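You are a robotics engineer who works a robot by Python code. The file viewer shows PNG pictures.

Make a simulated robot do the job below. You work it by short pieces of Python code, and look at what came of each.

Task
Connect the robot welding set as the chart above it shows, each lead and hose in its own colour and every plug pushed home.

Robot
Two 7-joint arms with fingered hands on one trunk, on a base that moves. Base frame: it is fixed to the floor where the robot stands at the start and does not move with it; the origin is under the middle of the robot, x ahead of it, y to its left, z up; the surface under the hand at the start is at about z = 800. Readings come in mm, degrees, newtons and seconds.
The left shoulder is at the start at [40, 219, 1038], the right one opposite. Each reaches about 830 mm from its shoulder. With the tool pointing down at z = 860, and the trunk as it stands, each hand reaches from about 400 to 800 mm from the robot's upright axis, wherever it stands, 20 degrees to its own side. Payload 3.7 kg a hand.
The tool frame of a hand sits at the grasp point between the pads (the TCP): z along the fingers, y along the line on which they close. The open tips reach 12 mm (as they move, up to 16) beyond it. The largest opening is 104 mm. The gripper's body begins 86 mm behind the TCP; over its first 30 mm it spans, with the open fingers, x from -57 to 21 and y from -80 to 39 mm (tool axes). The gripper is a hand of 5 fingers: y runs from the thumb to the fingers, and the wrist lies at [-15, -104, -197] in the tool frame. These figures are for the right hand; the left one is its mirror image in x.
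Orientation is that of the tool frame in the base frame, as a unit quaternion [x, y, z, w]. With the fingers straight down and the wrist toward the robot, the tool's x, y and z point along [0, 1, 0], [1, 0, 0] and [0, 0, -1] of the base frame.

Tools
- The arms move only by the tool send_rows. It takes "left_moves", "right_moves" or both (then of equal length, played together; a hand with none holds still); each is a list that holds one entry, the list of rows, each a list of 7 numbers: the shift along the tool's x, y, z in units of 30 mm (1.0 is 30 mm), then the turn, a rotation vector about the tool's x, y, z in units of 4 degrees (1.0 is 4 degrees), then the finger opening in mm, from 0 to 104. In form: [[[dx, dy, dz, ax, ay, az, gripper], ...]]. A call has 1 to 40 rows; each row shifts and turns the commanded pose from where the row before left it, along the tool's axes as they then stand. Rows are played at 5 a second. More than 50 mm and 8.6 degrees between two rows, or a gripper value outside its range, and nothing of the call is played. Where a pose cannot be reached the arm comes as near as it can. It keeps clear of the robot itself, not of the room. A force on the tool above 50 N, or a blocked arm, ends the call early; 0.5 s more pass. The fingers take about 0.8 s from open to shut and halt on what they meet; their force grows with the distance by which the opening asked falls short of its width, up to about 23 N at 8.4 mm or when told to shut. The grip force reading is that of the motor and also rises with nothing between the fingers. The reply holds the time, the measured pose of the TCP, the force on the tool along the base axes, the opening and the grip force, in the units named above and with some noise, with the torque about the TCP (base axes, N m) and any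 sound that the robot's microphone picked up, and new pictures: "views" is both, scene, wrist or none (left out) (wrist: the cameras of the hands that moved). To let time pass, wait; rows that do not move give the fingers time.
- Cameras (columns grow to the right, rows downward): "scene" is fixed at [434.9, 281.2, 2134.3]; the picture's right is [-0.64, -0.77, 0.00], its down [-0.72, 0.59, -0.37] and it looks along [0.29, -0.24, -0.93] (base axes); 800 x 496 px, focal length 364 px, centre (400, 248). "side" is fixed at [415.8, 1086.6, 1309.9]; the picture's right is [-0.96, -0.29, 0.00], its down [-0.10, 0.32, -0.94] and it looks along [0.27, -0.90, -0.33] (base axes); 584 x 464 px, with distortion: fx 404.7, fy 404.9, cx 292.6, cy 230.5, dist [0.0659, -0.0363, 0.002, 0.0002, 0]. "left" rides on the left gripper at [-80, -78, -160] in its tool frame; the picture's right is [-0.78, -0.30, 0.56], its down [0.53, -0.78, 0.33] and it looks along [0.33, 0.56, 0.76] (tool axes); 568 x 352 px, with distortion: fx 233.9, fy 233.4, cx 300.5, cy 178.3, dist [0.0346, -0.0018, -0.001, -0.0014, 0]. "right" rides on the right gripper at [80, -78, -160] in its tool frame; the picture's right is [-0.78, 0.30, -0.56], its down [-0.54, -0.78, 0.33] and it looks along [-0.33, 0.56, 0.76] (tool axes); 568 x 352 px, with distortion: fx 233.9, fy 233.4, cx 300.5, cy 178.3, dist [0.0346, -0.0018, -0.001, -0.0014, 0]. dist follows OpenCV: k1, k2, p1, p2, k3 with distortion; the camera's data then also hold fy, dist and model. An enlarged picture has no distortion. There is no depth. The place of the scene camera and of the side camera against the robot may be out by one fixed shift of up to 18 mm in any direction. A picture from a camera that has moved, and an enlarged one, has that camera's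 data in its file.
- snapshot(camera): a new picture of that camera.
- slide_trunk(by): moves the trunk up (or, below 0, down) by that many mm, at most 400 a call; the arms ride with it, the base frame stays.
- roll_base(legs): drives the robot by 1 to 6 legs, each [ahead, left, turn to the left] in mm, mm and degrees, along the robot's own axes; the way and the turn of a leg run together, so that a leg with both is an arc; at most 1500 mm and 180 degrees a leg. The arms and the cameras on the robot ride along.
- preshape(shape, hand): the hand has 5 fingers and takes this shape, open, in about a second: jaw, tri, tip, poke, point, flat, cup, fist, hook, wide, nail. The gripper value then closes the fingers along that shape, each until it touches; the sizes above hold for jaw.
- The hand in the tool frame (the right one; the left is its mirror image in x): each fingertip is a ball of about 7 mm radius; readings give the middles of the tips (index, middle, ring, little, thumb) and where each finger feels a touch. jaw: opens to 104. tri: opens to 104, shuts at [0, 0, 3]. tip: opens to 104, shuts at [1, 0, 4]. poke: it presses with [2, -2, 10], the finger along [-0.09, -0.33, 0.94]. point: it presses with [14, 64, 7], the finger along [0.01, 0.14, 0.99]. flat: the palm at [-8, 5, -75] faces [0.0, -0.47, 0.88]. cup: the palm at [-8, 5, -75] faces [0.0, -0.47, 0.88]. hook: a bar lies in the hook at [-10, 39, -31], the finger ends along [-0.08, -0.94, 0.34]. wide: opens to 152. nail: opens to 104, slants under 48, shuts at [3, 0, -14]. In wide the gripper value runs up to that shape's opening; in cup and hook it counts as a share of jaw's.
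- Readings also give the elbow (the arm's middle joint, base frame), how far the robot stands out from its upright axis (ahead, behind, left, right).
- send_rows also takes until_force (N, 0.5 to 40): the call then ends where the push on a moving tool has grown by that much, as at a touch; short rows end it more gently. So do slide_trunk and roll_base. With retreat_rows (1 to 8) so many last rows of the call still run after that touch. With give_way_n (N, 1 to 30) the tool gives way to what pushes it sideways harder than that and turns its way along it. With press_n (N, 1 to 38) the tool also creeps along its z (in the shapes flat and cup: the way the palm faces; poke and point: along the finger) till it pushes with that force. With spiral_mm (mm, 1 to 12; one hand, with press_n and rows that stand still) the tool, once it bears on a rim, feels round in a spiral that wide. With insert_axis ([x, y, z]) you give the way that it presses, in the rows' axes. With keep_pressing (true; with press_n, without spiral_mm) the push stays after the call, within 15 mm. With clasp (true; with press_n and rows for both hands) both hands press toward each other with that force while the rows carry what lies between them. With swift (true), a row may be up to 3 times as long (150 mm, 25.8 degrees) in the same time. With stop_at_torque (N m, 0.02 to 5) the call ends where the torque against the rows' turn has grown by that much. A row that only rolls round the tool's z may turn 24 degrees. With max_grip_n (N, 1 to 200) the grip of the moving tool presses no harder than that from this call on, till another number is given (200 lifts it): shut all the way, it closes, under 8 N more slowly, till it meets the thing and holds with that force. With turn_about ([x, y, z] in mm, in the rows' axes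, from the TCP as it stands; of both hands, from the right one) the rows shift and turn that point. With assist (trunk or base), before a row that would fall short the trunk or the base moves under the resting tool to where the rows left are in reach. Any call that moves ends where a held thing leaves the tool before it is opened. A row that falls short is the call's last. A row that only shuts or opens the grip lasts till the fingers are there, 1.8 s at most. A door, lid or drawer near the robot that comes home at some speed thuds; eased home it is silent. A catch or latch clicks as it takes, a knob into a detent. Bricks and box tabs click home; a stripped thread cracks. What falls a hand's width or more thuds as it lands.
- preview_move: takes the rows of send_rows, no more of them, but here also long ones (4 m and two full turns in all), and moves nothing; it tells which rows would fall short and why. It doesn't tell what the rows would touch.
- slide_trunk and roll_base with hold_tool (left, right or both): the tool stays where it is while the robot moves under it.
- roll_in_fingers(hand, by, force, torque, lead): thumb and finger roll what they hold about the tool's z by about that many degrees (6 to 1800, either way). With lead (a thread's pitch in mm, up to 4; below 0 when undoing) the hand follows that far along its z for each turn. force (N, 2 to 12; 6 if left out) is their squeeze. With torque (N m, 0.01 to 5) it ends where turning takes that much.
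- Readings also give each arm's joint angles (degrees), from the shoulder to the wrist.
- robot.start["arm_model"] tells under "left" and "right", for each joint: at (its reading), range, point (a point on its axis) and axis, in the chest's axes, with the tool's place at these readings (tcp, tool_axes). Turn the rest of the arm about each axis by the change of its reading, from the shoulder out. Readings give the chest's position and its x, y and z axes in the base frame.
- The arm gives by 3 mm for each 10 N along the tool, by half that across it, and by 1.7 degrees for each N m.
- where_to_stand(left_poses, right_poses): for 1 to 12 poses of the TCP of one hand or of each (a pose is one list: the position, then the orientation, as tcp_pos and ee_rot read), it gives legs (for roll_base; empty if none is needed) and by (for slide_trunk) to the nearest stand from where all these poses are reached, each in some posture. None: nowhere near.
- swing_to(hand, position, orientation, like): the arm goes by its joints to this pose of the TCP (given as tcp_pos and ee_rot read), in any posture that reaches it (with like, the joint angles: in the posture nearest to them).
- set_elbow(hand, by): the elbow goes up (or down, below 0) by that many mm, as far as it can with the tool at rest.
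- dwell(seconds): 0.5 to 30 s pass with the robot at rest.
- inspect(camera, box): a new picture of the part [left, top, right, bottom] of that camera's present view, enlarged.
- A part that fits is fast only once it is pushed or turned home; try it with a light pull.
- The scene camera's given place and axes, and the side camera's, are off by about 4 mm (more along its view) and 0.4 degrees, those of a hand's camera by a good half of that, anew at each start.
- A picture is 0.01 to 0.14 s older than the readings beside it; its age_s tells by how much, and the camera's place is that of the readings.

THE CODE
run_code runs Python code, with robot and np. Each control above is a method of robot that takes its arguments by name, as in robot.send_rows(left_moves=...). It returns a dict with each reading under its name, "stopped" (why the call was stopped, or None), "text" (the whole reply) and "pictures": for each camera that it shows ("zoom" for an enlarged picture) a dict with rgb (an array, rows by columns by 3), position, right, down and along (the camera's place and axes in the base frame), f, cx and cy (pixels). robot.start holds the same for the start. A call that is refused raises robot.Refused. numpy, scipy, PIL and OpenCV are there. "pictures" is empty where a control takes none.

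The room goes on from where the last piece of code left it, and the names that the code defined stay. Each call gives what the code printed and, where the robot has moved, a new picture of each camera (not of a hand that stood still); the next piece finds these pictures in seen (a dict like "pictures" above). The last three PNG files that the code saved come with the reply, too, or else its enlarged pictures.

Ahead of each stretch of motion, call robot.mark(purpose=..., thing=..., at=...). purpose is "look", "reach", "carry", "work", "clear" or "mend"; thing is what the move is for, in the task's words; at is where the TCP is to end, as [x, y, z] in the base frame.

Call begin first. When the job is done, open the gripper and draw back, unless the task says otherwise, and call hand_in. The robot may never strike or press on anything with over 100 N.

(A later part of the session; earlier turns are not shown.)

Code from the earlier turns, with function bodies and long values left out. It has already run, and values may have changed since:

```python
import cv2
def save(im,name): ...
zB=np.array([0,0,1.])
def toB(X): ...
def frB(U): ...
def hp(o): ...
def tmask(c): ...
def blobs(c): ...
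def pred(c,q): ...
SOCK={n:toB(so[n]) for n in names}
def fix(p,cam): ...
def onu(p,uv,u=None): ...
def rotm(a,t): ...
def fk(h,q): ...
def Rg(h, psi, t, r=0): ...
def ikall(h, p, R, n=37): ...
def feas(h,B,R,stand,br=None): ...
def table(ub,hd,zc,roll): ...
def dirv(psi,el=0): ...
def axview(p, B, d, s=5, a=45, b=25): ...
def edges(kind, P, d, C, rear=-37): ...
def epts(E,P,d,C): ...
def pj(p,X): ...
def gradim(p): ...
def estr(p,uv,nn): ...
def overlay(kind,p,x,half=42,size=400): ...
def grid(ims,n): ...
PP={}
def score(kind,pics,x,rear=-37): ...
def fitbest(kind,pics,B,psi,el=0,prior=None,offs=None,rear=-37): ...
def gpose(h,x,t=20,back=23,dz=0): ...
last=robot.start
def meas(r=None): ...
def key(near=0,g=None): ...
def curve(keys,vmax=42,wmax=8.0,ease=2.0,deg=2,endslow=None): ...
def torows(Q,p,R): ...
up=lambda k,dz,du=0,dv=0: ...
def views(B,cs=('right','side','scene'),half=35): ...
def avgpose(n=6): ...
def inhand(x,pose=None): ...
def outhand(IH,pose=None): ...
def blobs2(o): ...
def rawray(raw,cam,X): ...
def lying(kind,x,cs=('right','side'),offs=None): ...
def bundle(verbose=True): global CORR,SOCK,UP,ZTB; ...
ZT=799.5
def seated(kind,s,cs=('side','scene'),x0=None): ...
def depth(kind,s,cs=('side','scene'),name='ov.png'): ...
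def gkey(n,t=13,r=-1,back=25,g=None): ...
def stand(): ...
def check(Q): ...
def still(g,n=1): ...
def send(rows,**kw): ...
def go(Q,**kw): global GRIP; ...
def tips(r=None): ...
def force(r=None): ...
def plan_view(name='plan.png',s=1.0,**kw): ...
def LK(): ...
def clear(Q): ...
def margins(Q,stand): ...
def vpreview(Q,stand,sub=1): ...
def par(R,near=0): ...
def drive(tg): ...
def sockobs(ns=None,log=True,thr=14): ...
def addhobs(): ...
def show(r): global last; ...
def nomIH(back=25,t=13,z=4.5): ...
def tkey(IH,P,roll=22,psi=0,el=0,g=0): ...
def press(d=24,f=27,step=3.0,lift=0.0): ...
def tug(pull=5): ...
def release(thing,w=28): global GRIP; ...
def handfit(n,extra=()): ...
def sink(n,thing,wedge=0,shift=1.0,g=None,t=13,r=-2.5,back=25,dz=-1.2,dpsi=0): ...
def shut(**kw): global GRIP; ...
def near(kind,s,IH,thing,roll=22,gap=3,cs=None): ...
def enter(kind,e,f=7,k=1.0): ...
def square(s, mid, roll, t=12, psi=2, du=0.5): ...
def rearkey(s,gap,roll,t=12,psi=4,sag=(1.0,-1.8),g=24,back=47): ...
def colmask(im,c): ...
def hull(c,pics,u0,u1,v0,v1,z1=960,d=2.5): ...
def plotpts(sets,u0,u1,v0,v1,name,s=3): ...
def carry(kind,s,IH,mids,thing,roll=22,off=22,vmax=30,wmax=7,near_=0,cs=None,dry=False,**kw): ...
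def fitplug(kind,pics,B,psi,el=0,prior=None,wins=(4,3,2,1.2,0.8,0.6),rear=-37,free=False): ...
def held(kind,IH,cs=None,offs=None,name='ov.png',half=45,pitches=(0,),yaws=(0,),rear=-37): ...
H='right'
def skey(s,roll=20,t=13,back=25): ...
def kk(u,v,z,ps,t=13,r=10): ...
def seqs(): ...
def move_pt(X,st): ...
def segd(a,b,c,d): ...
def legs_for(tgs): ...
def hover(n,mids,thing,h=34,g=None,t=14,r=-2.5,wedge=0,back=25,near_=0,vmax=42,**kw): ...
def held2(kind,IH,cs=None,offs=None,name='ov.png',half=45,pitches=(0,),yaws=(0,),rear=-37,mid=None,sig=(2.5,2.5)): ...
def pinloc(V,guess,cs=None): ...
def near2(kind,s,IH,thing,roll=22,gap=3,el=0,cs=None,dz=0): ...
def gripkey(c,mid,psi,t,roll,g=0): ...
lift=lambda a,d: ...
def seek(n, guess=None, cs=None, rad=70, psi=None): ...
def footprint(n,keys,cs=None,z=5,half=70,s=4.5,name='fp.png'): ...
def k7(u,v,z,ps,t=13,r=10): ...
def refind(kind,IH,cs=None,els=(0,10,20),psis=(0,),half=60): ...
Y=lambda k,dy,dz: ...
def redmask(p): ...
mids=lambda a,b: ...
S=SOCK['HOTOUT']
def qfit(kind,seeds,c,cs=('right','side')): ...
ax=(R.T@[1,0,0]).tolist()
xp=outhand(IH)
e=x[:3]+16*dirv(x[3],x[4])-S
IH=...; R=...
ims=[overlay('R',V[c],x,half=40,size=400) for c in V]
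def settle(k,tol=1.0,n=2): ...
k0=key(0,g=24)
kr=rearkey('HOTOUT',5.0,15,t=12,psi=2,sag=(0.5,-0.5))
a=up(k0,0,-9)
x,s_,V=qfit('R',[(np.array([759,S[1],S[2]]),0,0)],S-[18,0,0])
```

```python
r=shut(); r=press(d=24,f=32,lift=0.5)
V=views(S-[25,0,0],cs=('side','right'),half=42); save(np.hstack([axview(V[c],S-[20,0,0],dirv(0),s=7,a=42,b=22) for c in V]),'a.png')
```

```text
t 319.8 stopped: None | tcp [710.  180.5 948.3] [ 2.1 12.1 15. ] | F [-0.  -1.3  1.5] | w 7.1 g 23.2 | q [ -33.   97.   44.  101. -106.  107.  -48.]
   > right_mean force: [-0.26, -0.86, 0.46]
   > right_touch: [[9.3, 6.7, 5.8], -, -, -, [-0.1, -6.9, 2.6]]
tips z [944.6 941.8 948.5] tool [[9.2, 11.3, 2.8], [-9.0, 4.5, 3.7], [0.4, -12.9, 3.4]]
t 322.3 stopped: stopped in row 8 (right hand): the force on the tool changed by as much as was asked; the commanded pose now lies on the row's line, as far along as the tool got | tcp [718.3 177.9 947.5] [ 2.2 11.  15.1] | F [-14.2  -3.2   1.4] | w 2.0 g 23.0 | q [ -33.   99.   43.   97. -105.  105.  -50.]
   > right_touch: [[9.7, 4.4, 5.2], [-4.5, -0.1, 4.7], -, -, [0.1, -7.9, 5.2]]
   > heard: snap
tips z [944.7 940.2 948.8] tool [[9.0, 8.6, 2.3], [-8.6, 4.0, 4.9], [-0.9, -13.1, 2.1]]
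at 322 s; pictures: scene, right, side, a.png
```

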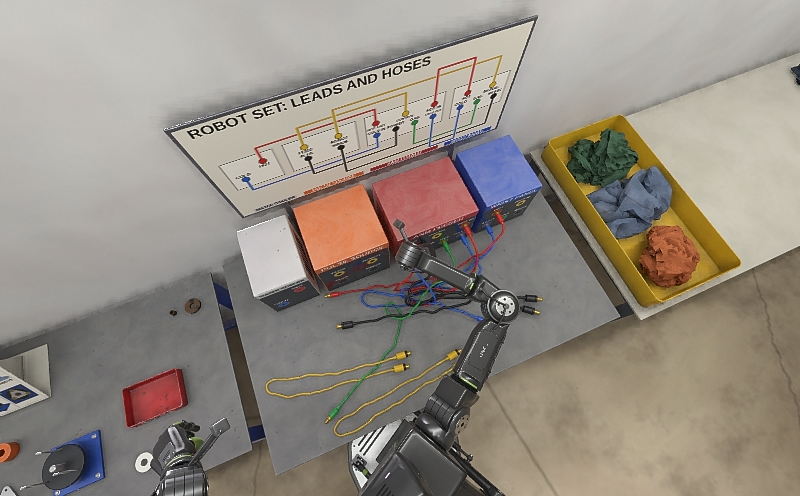

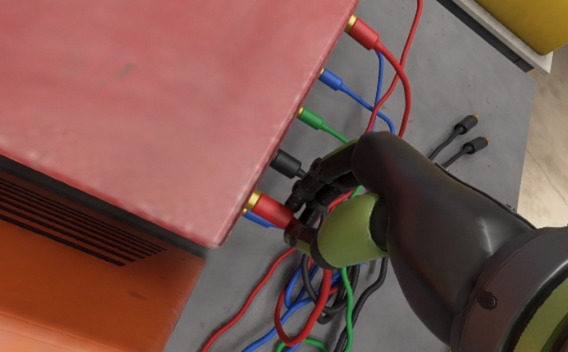

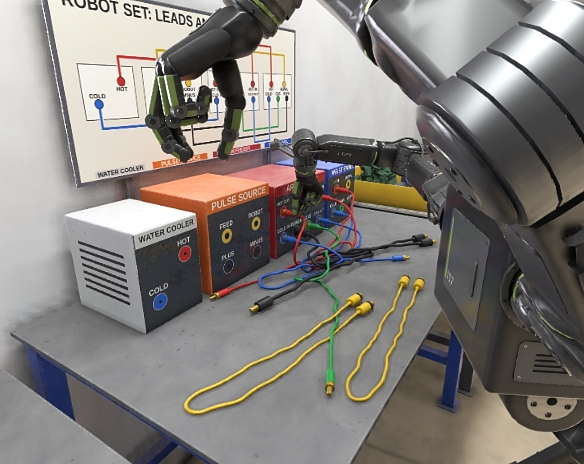

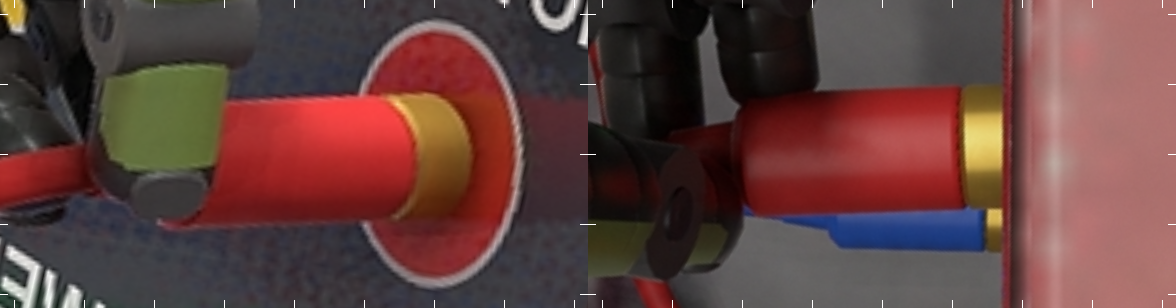

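```python
k0=key(0,g=0); r=go([up(k0,0,-5,1),up(k0,0,-10,1.5)])
if force()[0]<2: k0=key(0,g=0); r=go([up(k0,0,-(4-force()[0])/1.8)])
V=views(S-[25,0,0],cs=('side',),half=42); a_=axview(V['side'],S-[20,0,0],dirv(0),s=7,a=42,b=22); save(a_,'a.png')
if force()[0]>1.0: r=release('red hose plug',24)
PP['RA1']=lying('R',np.array([748,498,808.5,78,0.]),cs=('scene','side'))
T=plan_view('plan.png',s=1.8,u0=280,v0=-105,v1=660)
```

```text
t 323.1 stopped: None | tcp [714.9 181.3 948.6] [ 1.8 12.3 15.3] | F [ 0.8 -5.4  3. ] | w 1.7 g 22.7 | q [ -32.   98.   43.  100. -106.  106.  -48.]
   > right_touch: [[8.9, 6.3, 5.2], [-1.8, 1.2, 4.3], -, -, [-0.3, -7.2, 4.8]]
t 323.7 stopped: None | tcp [714.7 180.5 949.9] [ 1.8 12.4 15.3] | F [ 4.1 -5.2  3. ] | w 1.5 g 23.0 | q [ -32.   98.   43.  100. -106.  106.  -47.]
   > right_touch: [[10.6, 5.7, 4.7], [-2.2, 1.3, 5.0], -, -, [-0.1, -6.5, 5.1]]
t 326.3 stopped: None | tcp [716.3 180.9 949.9] [ 1.8 12.3 15.3] | F [-0.2  1.1 -0.2] | w 25.4 g 0.1 | q [ -32.   98.   43.  100. -106.  106.  -48.]
   > right_mean force: [-0.25, -0.05, 0.32]
plug [750.  507.2 807.9  78.4  -0.4] (174, 183) 2.97
at 326 s; pictures: scene, right, side, a.png, ov.png, plan.png
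```

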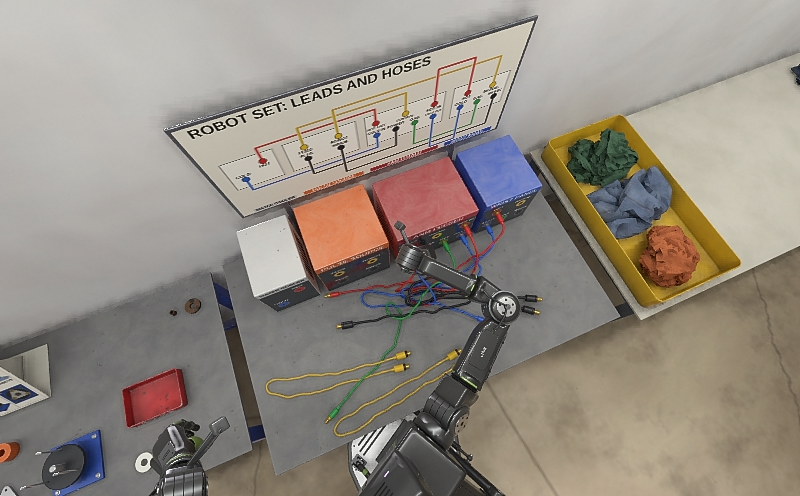

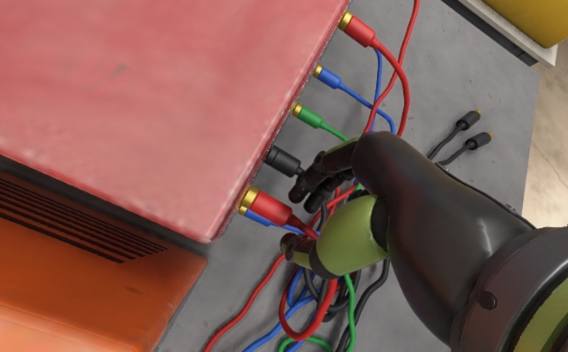

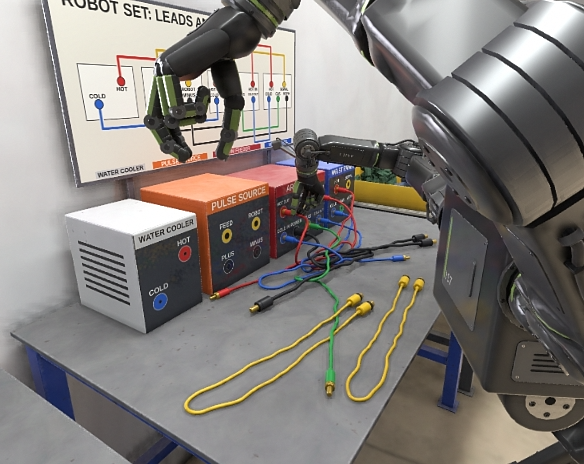

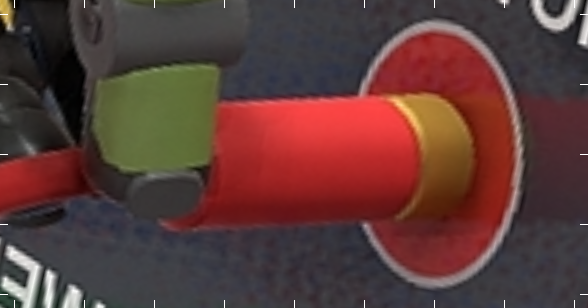

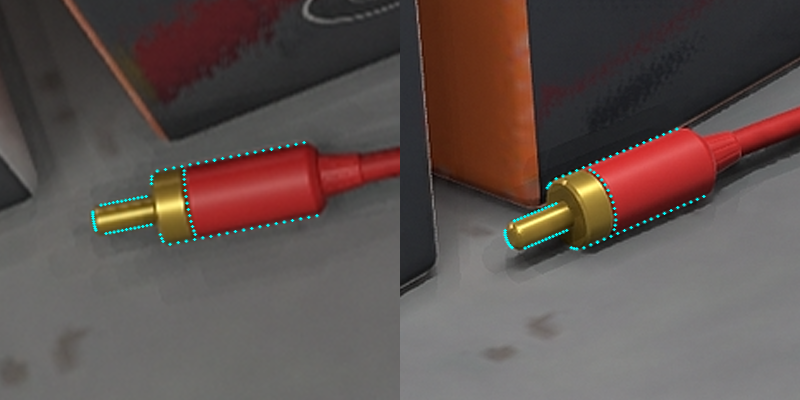

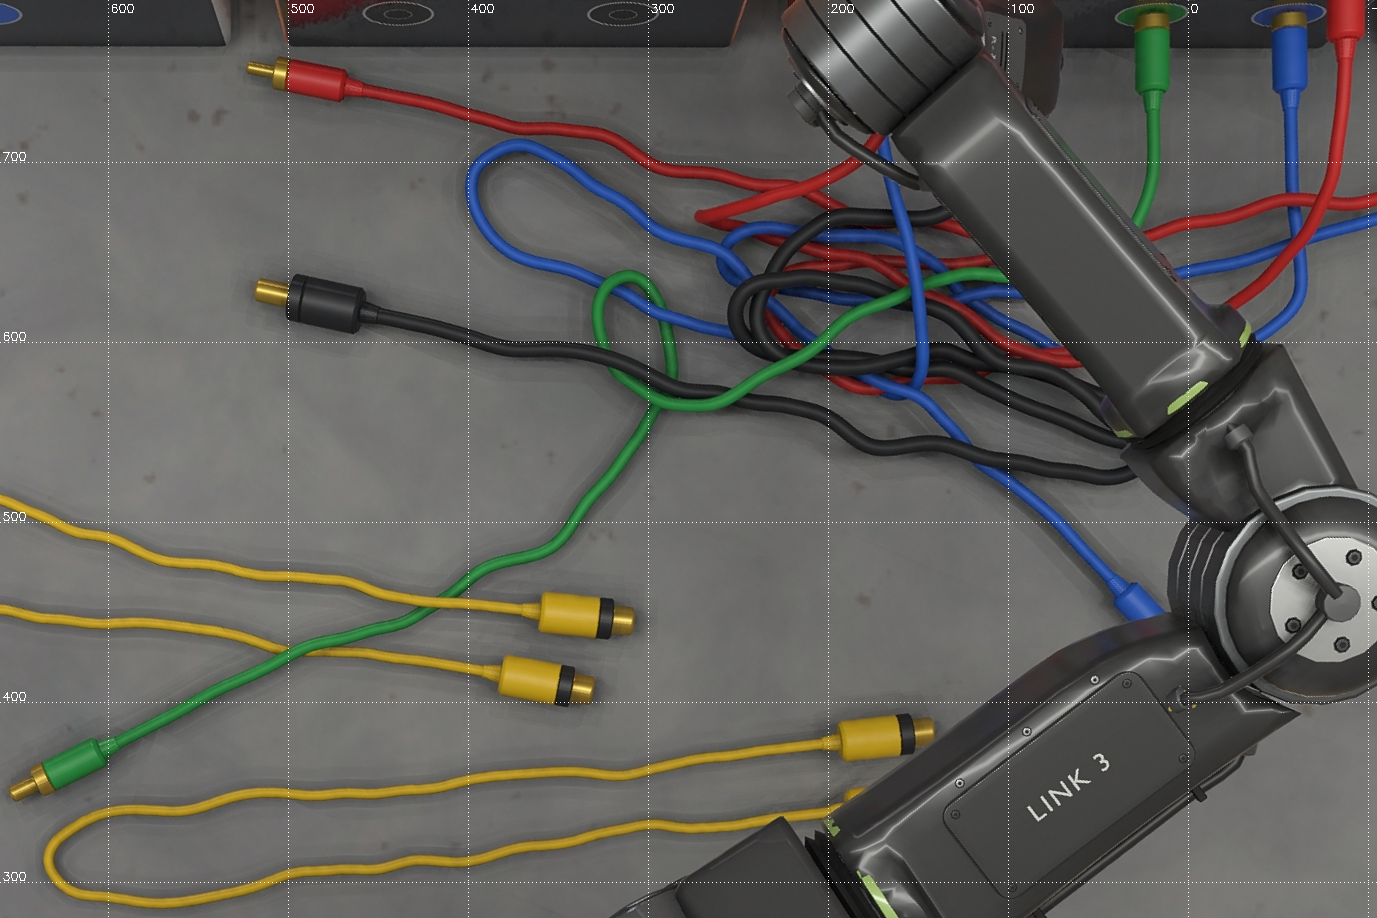

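```python
PT=np.array([14,64,7.]); kp=gripkey([752,452,ZT+1.5],PT,72,8,-8,24); kq=gripkey([692,447,ZT+1.5],PT,72,8,-8,24); print(kp,kq)
k0=key(0,g=24); kh=up(kp,75,-22); Q=curve([k0,lift(k0,55),np.array([650,300,965,35,12,6,24]),kh],vmax=36)
if check(np.vstack([Q,[kp,kq]])):
    robot.mark(purpose='reach',thing='red hose plug',at=frB(kp[:3]).tolist()); r=go(Q); r=show(robot.preshape(shape='point',hand='right')); print(last['right_fingertips'])
```

```text
[686.5 457.7 797.   72.    8.   -8.   24. ] [626.5 452.7 797.   72.    8.   -8.   24. ]
16 rows; clear (35.3, 0, 7) margin 19 [27, 24, 26, 22, 19, 19, 20, 24] | every row is in reach
t 329.6 stopped: None | tcp [657.1 460.7 869.9] [72.3  7.6 -8.1] | F [0.4 0.2 0.2] | w 25.5 g 0.0 | q [ -56.  134.   44.  125. -126.   80.  -49.]
t 331.2 stopped: None | tcp [656.7 460.4 869.8] [72.3  7.6 -8. ] | F [-0.6  0.2  0.2] | w 0.0 g 0.1 | q [ -56.  134.   44.  125. -126.   80.  -49.]
[[14.0, 65.4, -1.4], [-9.7, -7.9, -52.1], [-24.7, -9.9, -58.8], [-36.4, -9.5, -60.8], [19.6, 33.2, -26.7]]
at 331 s; pictures: scene, right, side
```

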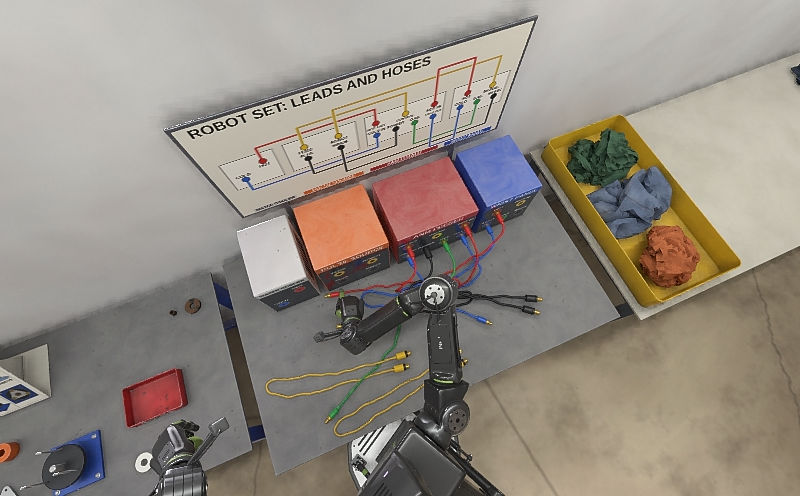

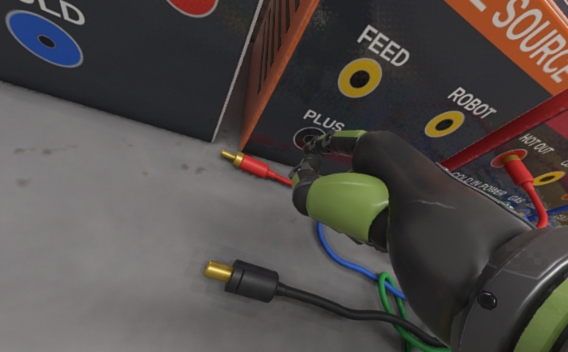

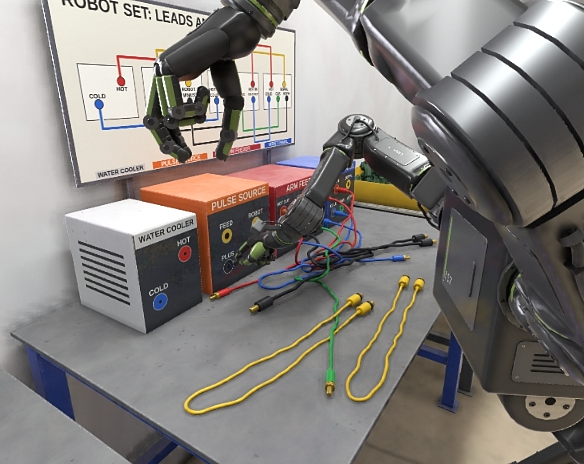

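```python
PT=np.array([14,65.4,7.]); GRIP=0; kp=gripkey([752.0,449,ZT+2],PT,72,8,-6,0); k0=key(72,g=0)
Q=curve([k0,up(kp,45,-1),up(kp,20),kp],vmax=14,ease=1.5); r=go(Q,until_force=8); p,R=meas(); print('tip end',p+R@PT)
V=views(np.array([745,460,815.]),cs=('right','side'),half=45); save(np.hstack([cv2.resize(z['rgb'],(int(450*z['rgb'].shape[1]/z['rgb'].shape[0]),450)) for z in V.values()]),'a.png')
```

```text
t 334.8 stopped: None | tcp [687.5 453.7 798.9] [72.5  8.  -6.2] | F [-0.   0.4 -0.8] | w 0.0 g 0.0 | q [ -64.  136.   37.  117. -134.   70.  -44.]
tip end [754.5 448.1 801. ]
at 335 s; pictures: scene, right, side, a.png
```

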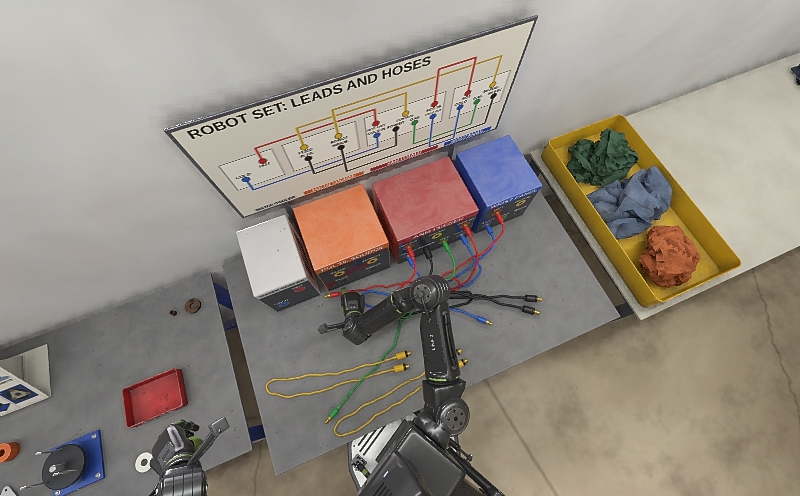

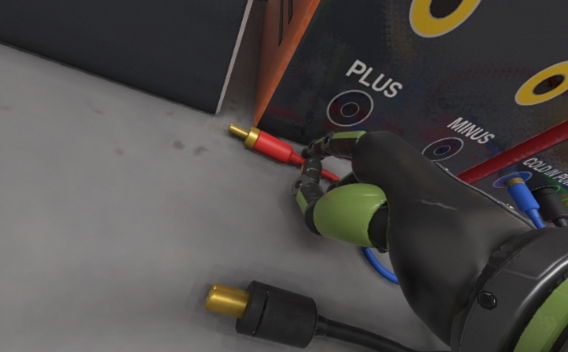

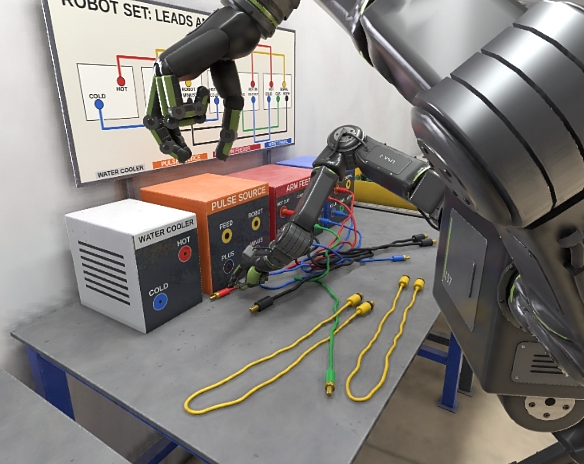

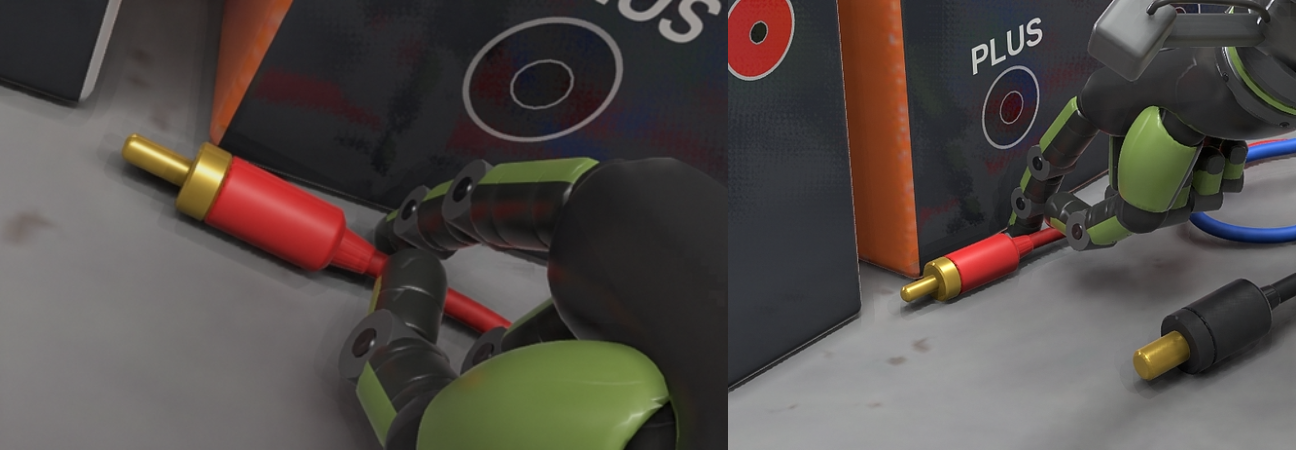

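```python
k0=key(72,g=0); ke=up(k0,0.5,-54,8); robot.mark(purpose='work',thing='red hose plug',at=frB(ke[:3]).tolist())
Q=np.vstack([curve([k0,up(k0,0.3,-25,2),ke],vmax=12,ease=1.5)]); r=go(Q)
PP['RA1']=np.array([712,510,808.5,70,0.]); x=seek('RA1',cs=('scene','side','right'),rad=50)
```

```text
t 336.4 stopped: None | tcp [634.5 460.9 799.9] [72.3  8.1 -6.4] | F [ 0.3 -1.  -0.6] | w 0.0 g 0.2 | q [ -64.  138.   39.  126. -134.   78.  -36.]
RA1 (array([688.8, 515.7, 807.6,  87.7,  -0.9]), (258, 275), 2.94)
at 336 s; pictures: scene, right, side, ov.png
```

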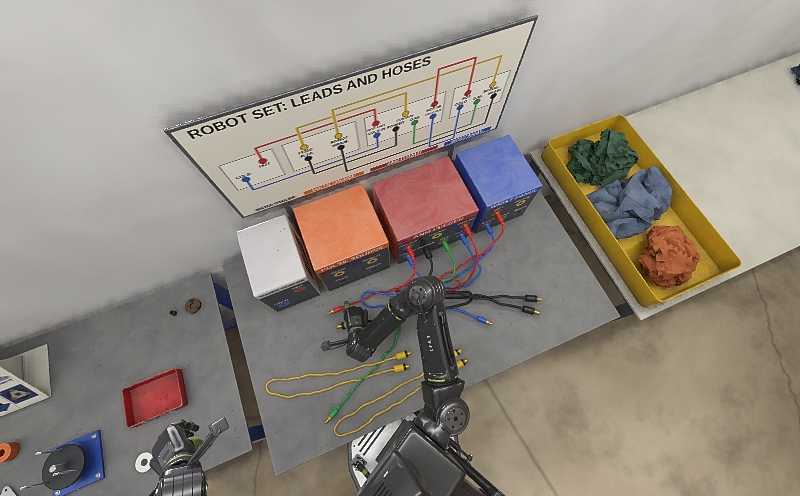

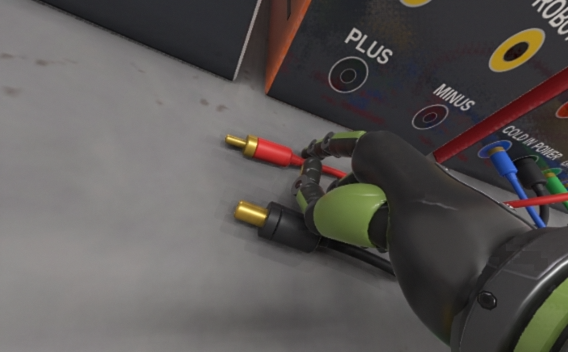

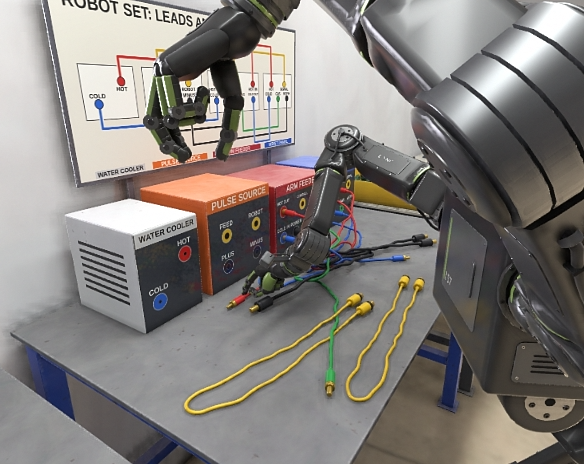

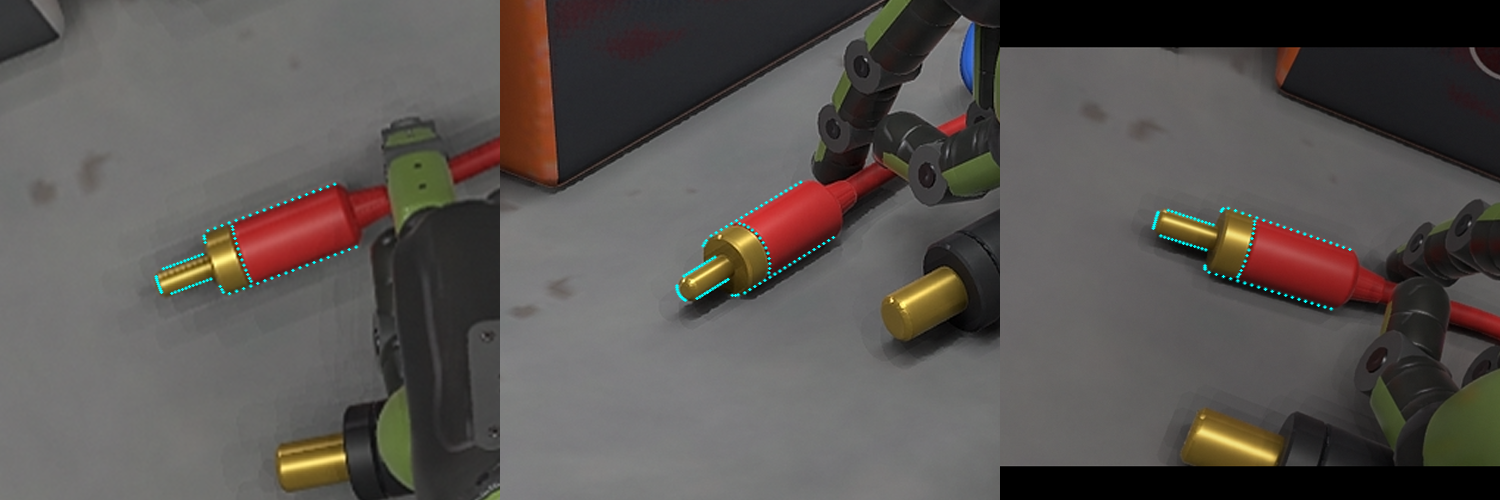

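```python
n='RA1'; kf=gkey(n,g=0,t=8,r=-2,back=25.5); k0=key(72,g=0); kh=up(kf,42,-14); Q=curve([k0,up(k0,40,6),kh],vmax=22,ease=1.5)
ks=tkey((np.array([25,0,7.5]),np.array([np.cos(.14),0,np.sin(.14)])),SOCK['C_HOT']-[30,0,0],roll=18)
if check(np.vstack([Q,[up(kf,20),kf,k7(680,560,880,75,10,5),k7(675,640,930,50,12,12),k7(690,590,947,10,10,18),ks,up(ks,0,45)]])):
    robot.mark(purpose='reach',thing='red hose plug',at=frB(kf[:3]).tolist()); r=go(Q); r=show(robot.preshape(shape='tri',hand='right')); GRIP=104; x=handfit(n)
```

```text
13 rows; clear (-2.4, 12, 5) margin 18 [18, 19, 25, 30, 34, 22, 18] | right hand would fall short: row 10, 11, 12, 13 (row 10: joint 1, 2 at its end (1 is at the shoulder); short by 70.0 mm and 19.0 degrees; another posture of the arm reaches the last pose; with assist the robot looks for a place from which the rows are in reach
at 336 s; pictures: scene, side
```

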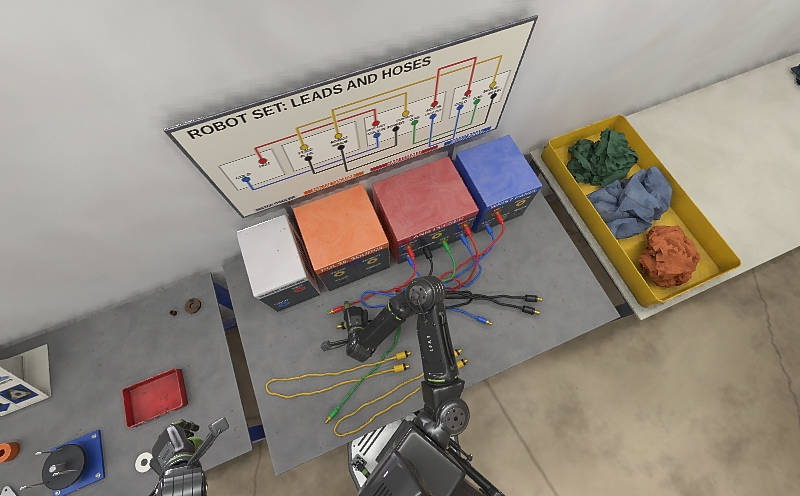

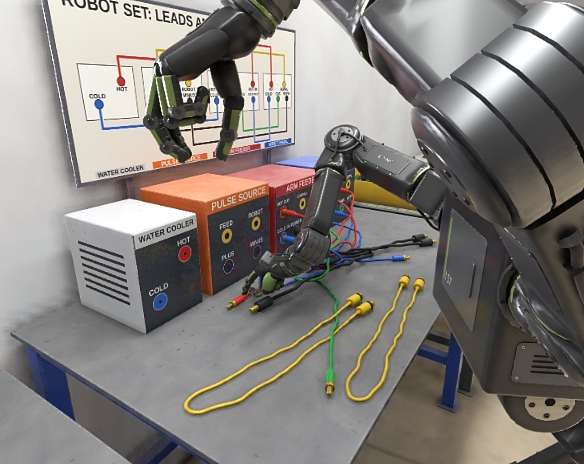

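```python
print(toB(last['right_elbow']),last['right_joint angles'])
def postures(k,n=36):
    ub,vb,hd,zc=stand(); Rh=rotm(zB,np.radians(hd)); p_=Rh.T@(np.array(k[:3])-[ub,vb,zc])
    for q,el,m in sorted(ikall(H,p_,Rh.T@Rg(H,*k[3:6]),n),key=lambda a:-a[1][2]):
        if q[5]>0: print('   ',np.round(q),np.round(Rh@el+[ub,vb,zc]),round(m))
for nm,k in [('hover',kh),('C_HOT',up(ks,0,30)),('C_COLD',skey('C_COLD',15,10)),('KA2',gkey('KA2',t=16))]:
    print(nm); postures(k,24)
```

```text
[ 543.8  227.8 1161.5] [-64.2, 138.4, 38.8, 126.0, -133.8, 77.5, -36.0]
hover
    [ -47.  143.   27.  117. -122.   50.  -57.] [ 512.  234. 1232.] 4
    [ 129.   42. -146.  117. -123.   56.  -61.] [ 520.  214. 1208.] 1
    [ -51.  138.   34.  117. -123.   56.  -61.] [ 520.  214. 1208.] 9
    [ 123.   47. -138.  117. -124.   61.  -66.] [ 527.  196. 1181.] 9
    [ -57.  133.   42.  117. -124.   61.  -66.] [ 527.  196. 1181.] 9
    [ 117.   51. -129.  117. -126.   66.  -70.] [ 531.  182. 1152.] 18
    [ -63.  129.   51.  117. -126.   66.  -70.] [ 531.  182. 1152.] 3
    [ 108.   55. -118.  117. -128.   72.  -74.] [ 534.  171. 1122.] 27
    [  98.   57. -105.  117. -130.   77.  -78.] [ 535.  164. 1090.] 27
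    [  87.   58.  -91.  117. -133.   82.  -83.] [ 534.  161. 1057.] 27
    [  75.   57.  -77.  117. -136.   87.  -88.] [ 531.  161. 1025.] 27
    [  65.   55.  -64.  117. -140.   91.  -92.] [526. 165. 993.] 24
    [  56.   52.  -53.  117. -143.   95.  -98.] [519. 173. 962.] 20
    [  49.   48.  -43.  117. -148.   99. -103.] [511. 185. 933.] 16
    [  43.   43.  -35.  117. -152.  102. -109.] [501. 200. 906.] 12
    [  39.   38.  -28.  117. -157.  105. -115.] [490. 218. 881.] 7
    [  36.   32.  -22.  117. -162.  107. -122.] [478. 239. 859.] 2
    [  31.  -10.   10.  117.  157.  105. -169.] [379. 430. 813.] 3
    [  31.   -4.    6.  117.  163.  107. -163.] [393. 401. 807.] 1
C_HOT
    [ 121.    9. -146.   54.  -51.   87.  -33.] [ 508.  399. 1219.] 1
    [ 119.   11. -138.   54.  -58.   90.  -31.] [ 516.  389. 1209.] 9
    [121. -23. 145.  54.  21.  78. -65.] [ 424.  520. 1209.] 0
    [ 117.   14. -131.   54.  -65.   93.  -29.] [ 524.  381. 1198.] 16
    [ 114.   16. -124.   54.  -71.   97.  -28.] [ 532.  374. 1186.] 18
    [ 111.   17. -116.   54.  -77.  100.  -27.] [ 538.  369. 1172.] 15
    [ 108.   18. -109.   54.  -84.  104.  -26.] [ 544.  366. 1158.] 11
    [ 105.   19. -101.   54.  -91.  107.  -26.] [ 548.  364. 1142.] 8
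    [101.  20. -93.  54. -97. 111. -26.] [ 552.  364. 1127.] 4
    [  98.   20.  -85.   54. -104.  114.  -27.] [ 554.  365. 1111.] 1
C_COLD
    [  99.   -8. -144.   21.  -55.   93.  -35.] [ 492.  495. 1102.] 3
    [ 99. -21. 142.  21.  18.  89. -48.] [ 461.  528. 1100.] 2
    [  98.   -7. -137.   21.  -63.   94.  -35.] [ 495.  493. 1099.] 10
    [ 98. -22. 134.  21.  26.  89. -49.] [ 459.  531. 1096.] 1
    [  97.   -6. -129.   21.  -70.   96.  -34.] [ 497.  490. 1096.] 17
    [ 97. -23. 126.  21.  33.  90. -51.] [ 457.  533. 1092.] 0
    [  96.   -5. -122.   21.  -77.   97.  -34.] [ 499.  488. 1092.] 18
    [  95.   -5. -115.   21.  -85.   98.  -33.] [ 501.  486. 1088.] 17
    [  94.   -4. -108.   21.  -92.  100.  -33.] [ 502.  485. 1083.] 15
    [  92.   -4. -100.   21.  -99.  101.  -34.] [ 503.  484. 1078.] 14
    [  91.   -4.  -93.   21. -107.  103.  -34.] [ 503.  484. 1074.] 12
    [  90.   -4.  -86.   21. -114.  104.  -34.] [ 503.  484. 1069.] 11
    [  88.   -4.  -78.   21. -122.  105.  -35.] [ 503.  484. 1064.] 10
    [  87.   -4.  -71.   21. -129.  106.  -36.] [ 502.  485. 1059.] 9
    [  86.   -5.  -64.   21. -137.  107.  -37.] [ 501.  487. 1055.] 8
    [ 84. -23.  55.  21.  99. 101. -56.] [ 457.  534. 1051.] 0
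    [  85.   -5.  -57.   21. -145.  108.  -38.] [ 499.  488. 1051.] 7
    [ 83. -22.  47.  21. 107. 103. -55.] [ 459.  531. 1047.] 1
    [  83.   -6.  -49.   21. -153.  109.  -39.] [ 497.  491. 1047.] 6
    [ 82. -21.  39.  21. 114. 104. -55.] [ 461.  529. 1044.] 2
    [  83.   -7.  -42.   21. -160.  110.  -41.] [ 495.  493. 1044.] 4
    [ 81. -20.  32.  21. 122. 105. -54.] [ 464.  526. 1041.] 3
    [ 81. -19.  24.  21. 129. 106. -53.] [ 467.  523. 1038.] 4
    [ 80. -17.  17.  21. 137. 107. -52.] [ 470.  520. 1037.] 6
    [ 80. -16.   9.  21. 145. 108. -51.] [ 473.  516. 1035.] 7
    [ 80. -15.   2.  21. 152. 109. -50.] [ 476.  513. 1035.] 6
    [ 80. -13.  -6.  21. 160. 110. -48.] [ 480.  509. 1035.] 4
KA2
    [ -52.  141.   25.  131. -141.   56.  -30.] [ 522.  229. 1212.] 6
    [ -56.  135.   31.  131. -140.   61.  -36.] [ 528.  205. 1186.] 10
    [ 119.   50. -141.  131. -140.   65.  -42.] [ 530.  185. 1158.] 6
    [ -61.  130.   39.  131. -140.   65.  -42.] [ 530.  185. 1158.] 5
    [ 111.   55. -132.  131. -140.   70.  -48.] [ 531.  167. 1128.] 13
    [ 102.   59. -120.  131. -141.   74.  -54.] [ 529.  153. 1096.] 13
    [  90.   61. -106.  131. -143.   79.  -59.] [ 525.  143. 1063.] 13
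    [  76.   62.  -90.  131. -144.   83.  -65.] [ 518.  137. 1029.] 13
    [  62.   61.  -75.  131. -146.   87.  -71.] [510. 135. 995.] 13
    [  50.   59.  -60.  131. -149.   91.  -77.] [499. 137. 961.] 13
    [  40.   55.  -49.  131. -152.   94.  -83.] [487. 143. 929.] 12
    [  33.   50.  -39.  131. -155.   97.  -89.] [473. 153. 899.] 9
    [  27.   45.  -31.  131. -159.  100.  -96.] [457. 166. 870.] 5
    [  23.   39.  -25.  131. -162.  103. -103.] [441. 183. 845.] 2
    [  17.  -19.   12.  131.  158.  100. -167.] [292. 435. 787.] 4
    [  16.  -13.    8.  131.  162.  102. -160.] [305. 404. 776.] 2
at 336 s; pictures: none, as the robot has not moved
```

```python
def marginsB(Q,st,br='B'):
    ub,vb,hd,zc=st; Rh=rotm(zB,np.radians(hd)); out=[]
    for k in Q:
        p_=Rh.T@(np.array(k[:3])-[ub,vb,zc]); c=[m for q,el,m in ikall(H,p_,Rh.T@Rg(H,*k[3:6]),24) if q[5]>0 and (el[2]+zc>930) and ((q[1]>85 and q[0]<30) if br=='B' else (q[0]>30 and q[2]<0))]
        out.append(int(max(c)) if c else -1)
    return out
G=[kf,k7(680,620,900,60,12,8),up(ks,0,0),up(ks,0,40),gkey('KA2',t=16),skey('PLUS',25,28,20)-[0,0,20,0,0,0,0],gkey('BA2')*[0,0,1,0,1,1,1]+[450,25,0,-135,0,0,0],skey('C_COLD',15,10)]
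for st in [(106,469,29,1072),(106,469,45,1072),(106,469,55,1072),(106,469,65,1072),(106,520,45,1072),(106,540,55,1072),(106,520,55,1130),(106,520,55,1020),(60,540,55,1072)]:
    print(st,marginsB(G,st),marginsB(G,st,'A'))
```

```text
(106, 469, 29, 1072) [6, -1, -1, -1, 9, 6, 29, -1] [29, 31, 19, 18, 13, 29, 24, 17]
(106, 469, 45, 1072) [18, 10, 10, 8, 1, 29, 24, -1] [18, 25, 17, 16, 1, 25, 18, 20]
(106, 469, 55, 1072) [12, 24, 20, 18, -1, 25, 32, 3] [12, 21, 10, 12, -1, 23, 18, 18]
(106, 469, 65, 1072) [8, 22, 23, 22, -1, 20, 0, 17] [8, 11, 1, 3, -1, 20, 6, 15]
(106, 520, 45, 1072) [15, 16, 16, 14, -1, 28, 31, -1] [3, 22, 14, 16, -1, 23, 22, 21]
(106, 540, 55, 1072) [10, 20, 23, 22, -1, 22, 23, 15] [10, 13, 5, 5, -1, 22, 14, 16]
(106, 520, 55, 1130) [6, 22, 25, 25, -1, 25, 22, 6] [10, 22, 11, 14, 0, 25, 13, 21]
(106, 520, 55, 1020) [8, 24, 17, 19, -1, 22, 23, 14] [8, 13, 1, 3, -1, 22, 15, 15]
(60, 540, 55, 1072) [19, 29, 22, 22, 2, 33, 20, 11] [19, 19, 5, 7, 3, 33, 17, 19]
at 336 s; pictures: none, as the robot has not moved
```

```python
G=[kf,k7(680,610,900,60,12,8),up(ks,0,0),up(ks,0,35),gkey('KA2',t=13),skey('PLUS',25,28,20)-[0,0,20,0,0,0,0],skey('C_COLD',15,10,22)]
res=[]
for u_ in (30,60,90,120):
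  for v_ in (440,480,520,550):
    for h_ in (38,45,52,60):
      for z_ in (1040,1072,1110):
        st=(u_,v_,h_,z_); b=marginsB(G,st); a=marginsB(G[-1:],st,'A'); res.append((min(b[:6]),b,a,st))
for a in sorted(res,key=lambda a:-a[0])[:8]: print(a)
print()
for a in sorted(res,key=lambda a:-min(a[0],max(a[1][6],a[2][0])))[:8]: print(a)
```

```text
(12, [23, 24, 19, 17, 12, 42, -1], [22], (30, 440, 60, 1110))
(12, [29, 22, 15, 12, 12, 41, -1], [20], (30, 480, 52, 1072))
(12, [30, 22, 15, 13, 12, 39, -1], [18], (30, 550, 45, 1040))
(12, [31, 22, 15, 12, 13, 39, -1], [21], (30, 550, 45, 1072))
(11, [28, 28, 20, 18, 11, 40, 2], [20], (30, 520, 52, 1072))
(10, [27, 26, 19, 18, 10, 40, -1], [18], (30, 440, 60, 1072))
(10, [28, 21, 14, 13, 10, 39, -1], [17], (30, 480, 52, 1040))
(10, [23, 18, 15, 10, 14, 34, -1], [24], (30, 480, 52, 1110))

(12, [23, 24, 19, 17, 12, 42, -1], [22], (30, 440, 60, 1110))
(12, [29, 22, 15, 12, 12, 41, -1], [20], (30, 480, 52, 1072))
(12, [30, 22, 15, 13, 12, 39, -1], [18], (30, 550, 45, 1040))
(12, [31, 22, 15, 12, 13, 39, -1], [21], (30, 550, 45, 1072))
(11, [28, 28, 20, 18, 11, 40, 2], [20], (30, 520, 52, 1072))
(10, [27, 26, 19, 18, 10, 40, -1], [18], (30, 440, 60, 1072))
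(10, [28, 21, 14, 13, 10, 39, -1], [17], (30, 480, 52, 1040))
(10, [23, 18, 15, 10, 14, 34, -1], [24], (30, 480, 52, 1110))
at 336 s; pictures: none, as the robot has not moved
```

```python
k0=key(72,g=0); kh=up(kf,42,-14); Q=curve([k0,up(k0,40,6),kh],vmax=22,ease=1.5)
if check(Q):
    robot.mark(purpose='reach',thing='red hose plug',at=frB(kf[:3]).tolist()); r=go(Q); r=show(robot.preshape(shape='tri',hand='right')); GRIP=104
    r=show(robot.roll_base(legs=legs_for([(38,515,50.5)]),hold_tool='right')); print(np.array(stand())); x=handfit('RA1')
```

```text
6 rows; clear (45.8, 5, 7) margin 18 [18, 19, 25] | every row is in reach
t 337.8 stopped: None | tcp [673.5 491.1 851.7] [87.5  8.1 -1.5] | F [0.4 0.  0.5] | w 0.0 g 0.1 | q [ -55.  134.   40.  118. -124.   60.  -64.]
t 338.7 stopped: None | tcp [673.3 491.6 851.5] [87.4  8.2 -1.6] | F [0.5 0.1 0.1] | w 96.5 g 0.1 | q [ -56.  134.   40.  118. -124.   60.  -64.]
t 342.3 stopped: None | tcp [672.7 488.2 850. ] [86.9  8.1 -1.5] | F [-0.3 -0.2 -0.8] | w 98.1 g 0.0 | q [ -30.   72.   35.  122. -136.   83. -105.]
[  39.8  511.6   50.1 1071.7]
RA1 was [688.8 515.7 807.6  87.7  -0.9] now [688.6 514.7 807.4  89.9  -2. ] (92, 93) 2.96
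at 343 s; pictures: scene, right, left, side, ov.png
```

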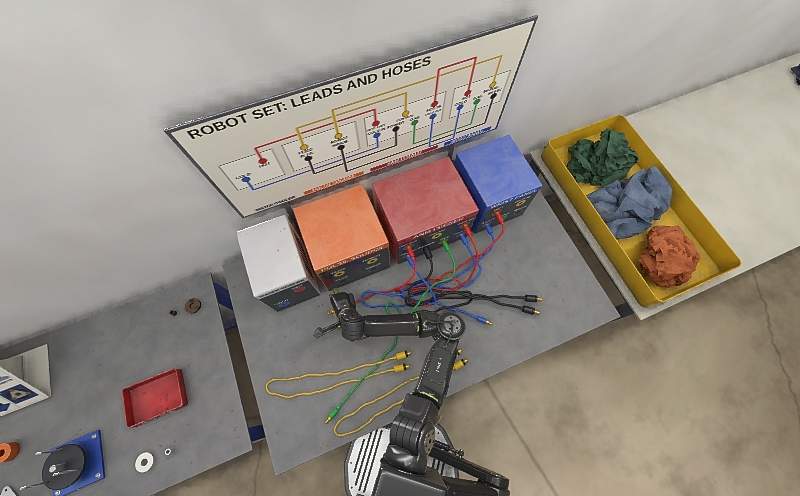

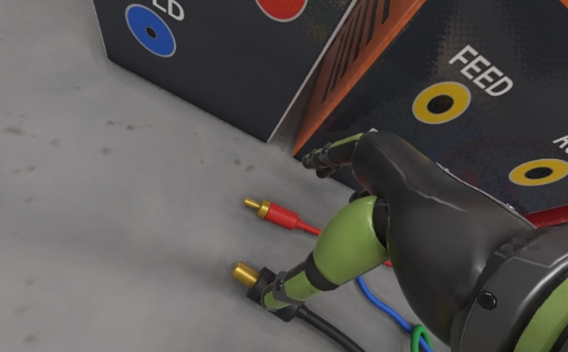

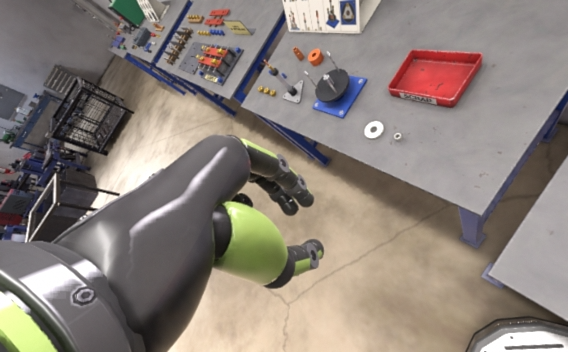

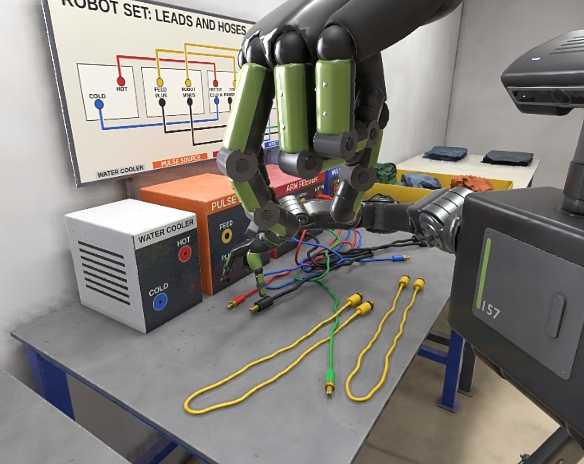

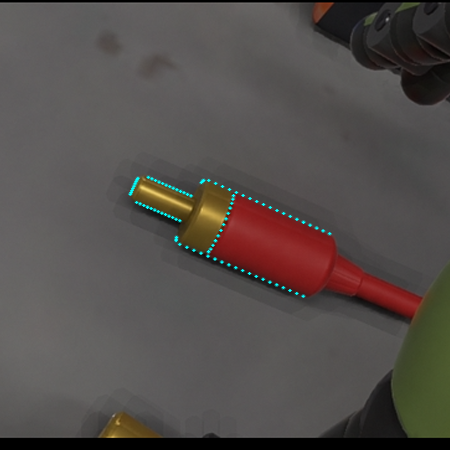

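```python
n='RA1'; PP[n][3]=88.8; kf=gkey(n,g=27,t=8,r=-2,back=25.5); kf[2]=ZT+11.6; kf[:3]+=Rg(H,kf[3],0)[:,1]*0.3
Q=curve([key(88,g=27),up(kf,26),up(kf,14),kf],vmax=12,ease=1.5)
if check(np.vstack([Q,[k7(685,560,860,85,12,3),k7(675,660,910,70,16,8),k7(680,610,945,20,12,15),ks,up(ks,0,40)]])):
    r=go(Q); tips(); x=handfit(n); print(inhand(x))
```

```text
11 rows; clear (1.5, 10, 7) margin 19 [23, 26, 27, 31, 19, 20] | every row is in reach
t 347.3 stopped: None | tcp [688.  490.2 811.5] [89.   8.  -2.2] | F [-0.1 -0.9  3. ] | w 26.9 g 0.0 | q [ -30.   72.   28.  117. -140.   74. -104.]
   > right_touch: [-, -, -, -, [-6.0, -21.5, 11.1]]
tips z [809.7 807.7 807.4] tool [[8.5, 20.9, 3.8], [-8.5, 20.7, 3.4], [-0.6, -21.4, 3.2]]
RA1 was [688.6 514.7 807.4  88.8  -2. ] now [692.9 514.5 807.5  88.1  -1.8] (89, 93) 2.96
(array([23.6,  4.3,  7.5]), array([1. , 0. , 0.2]))
at 347 s; pictures: scene, right, side, ov.png
```

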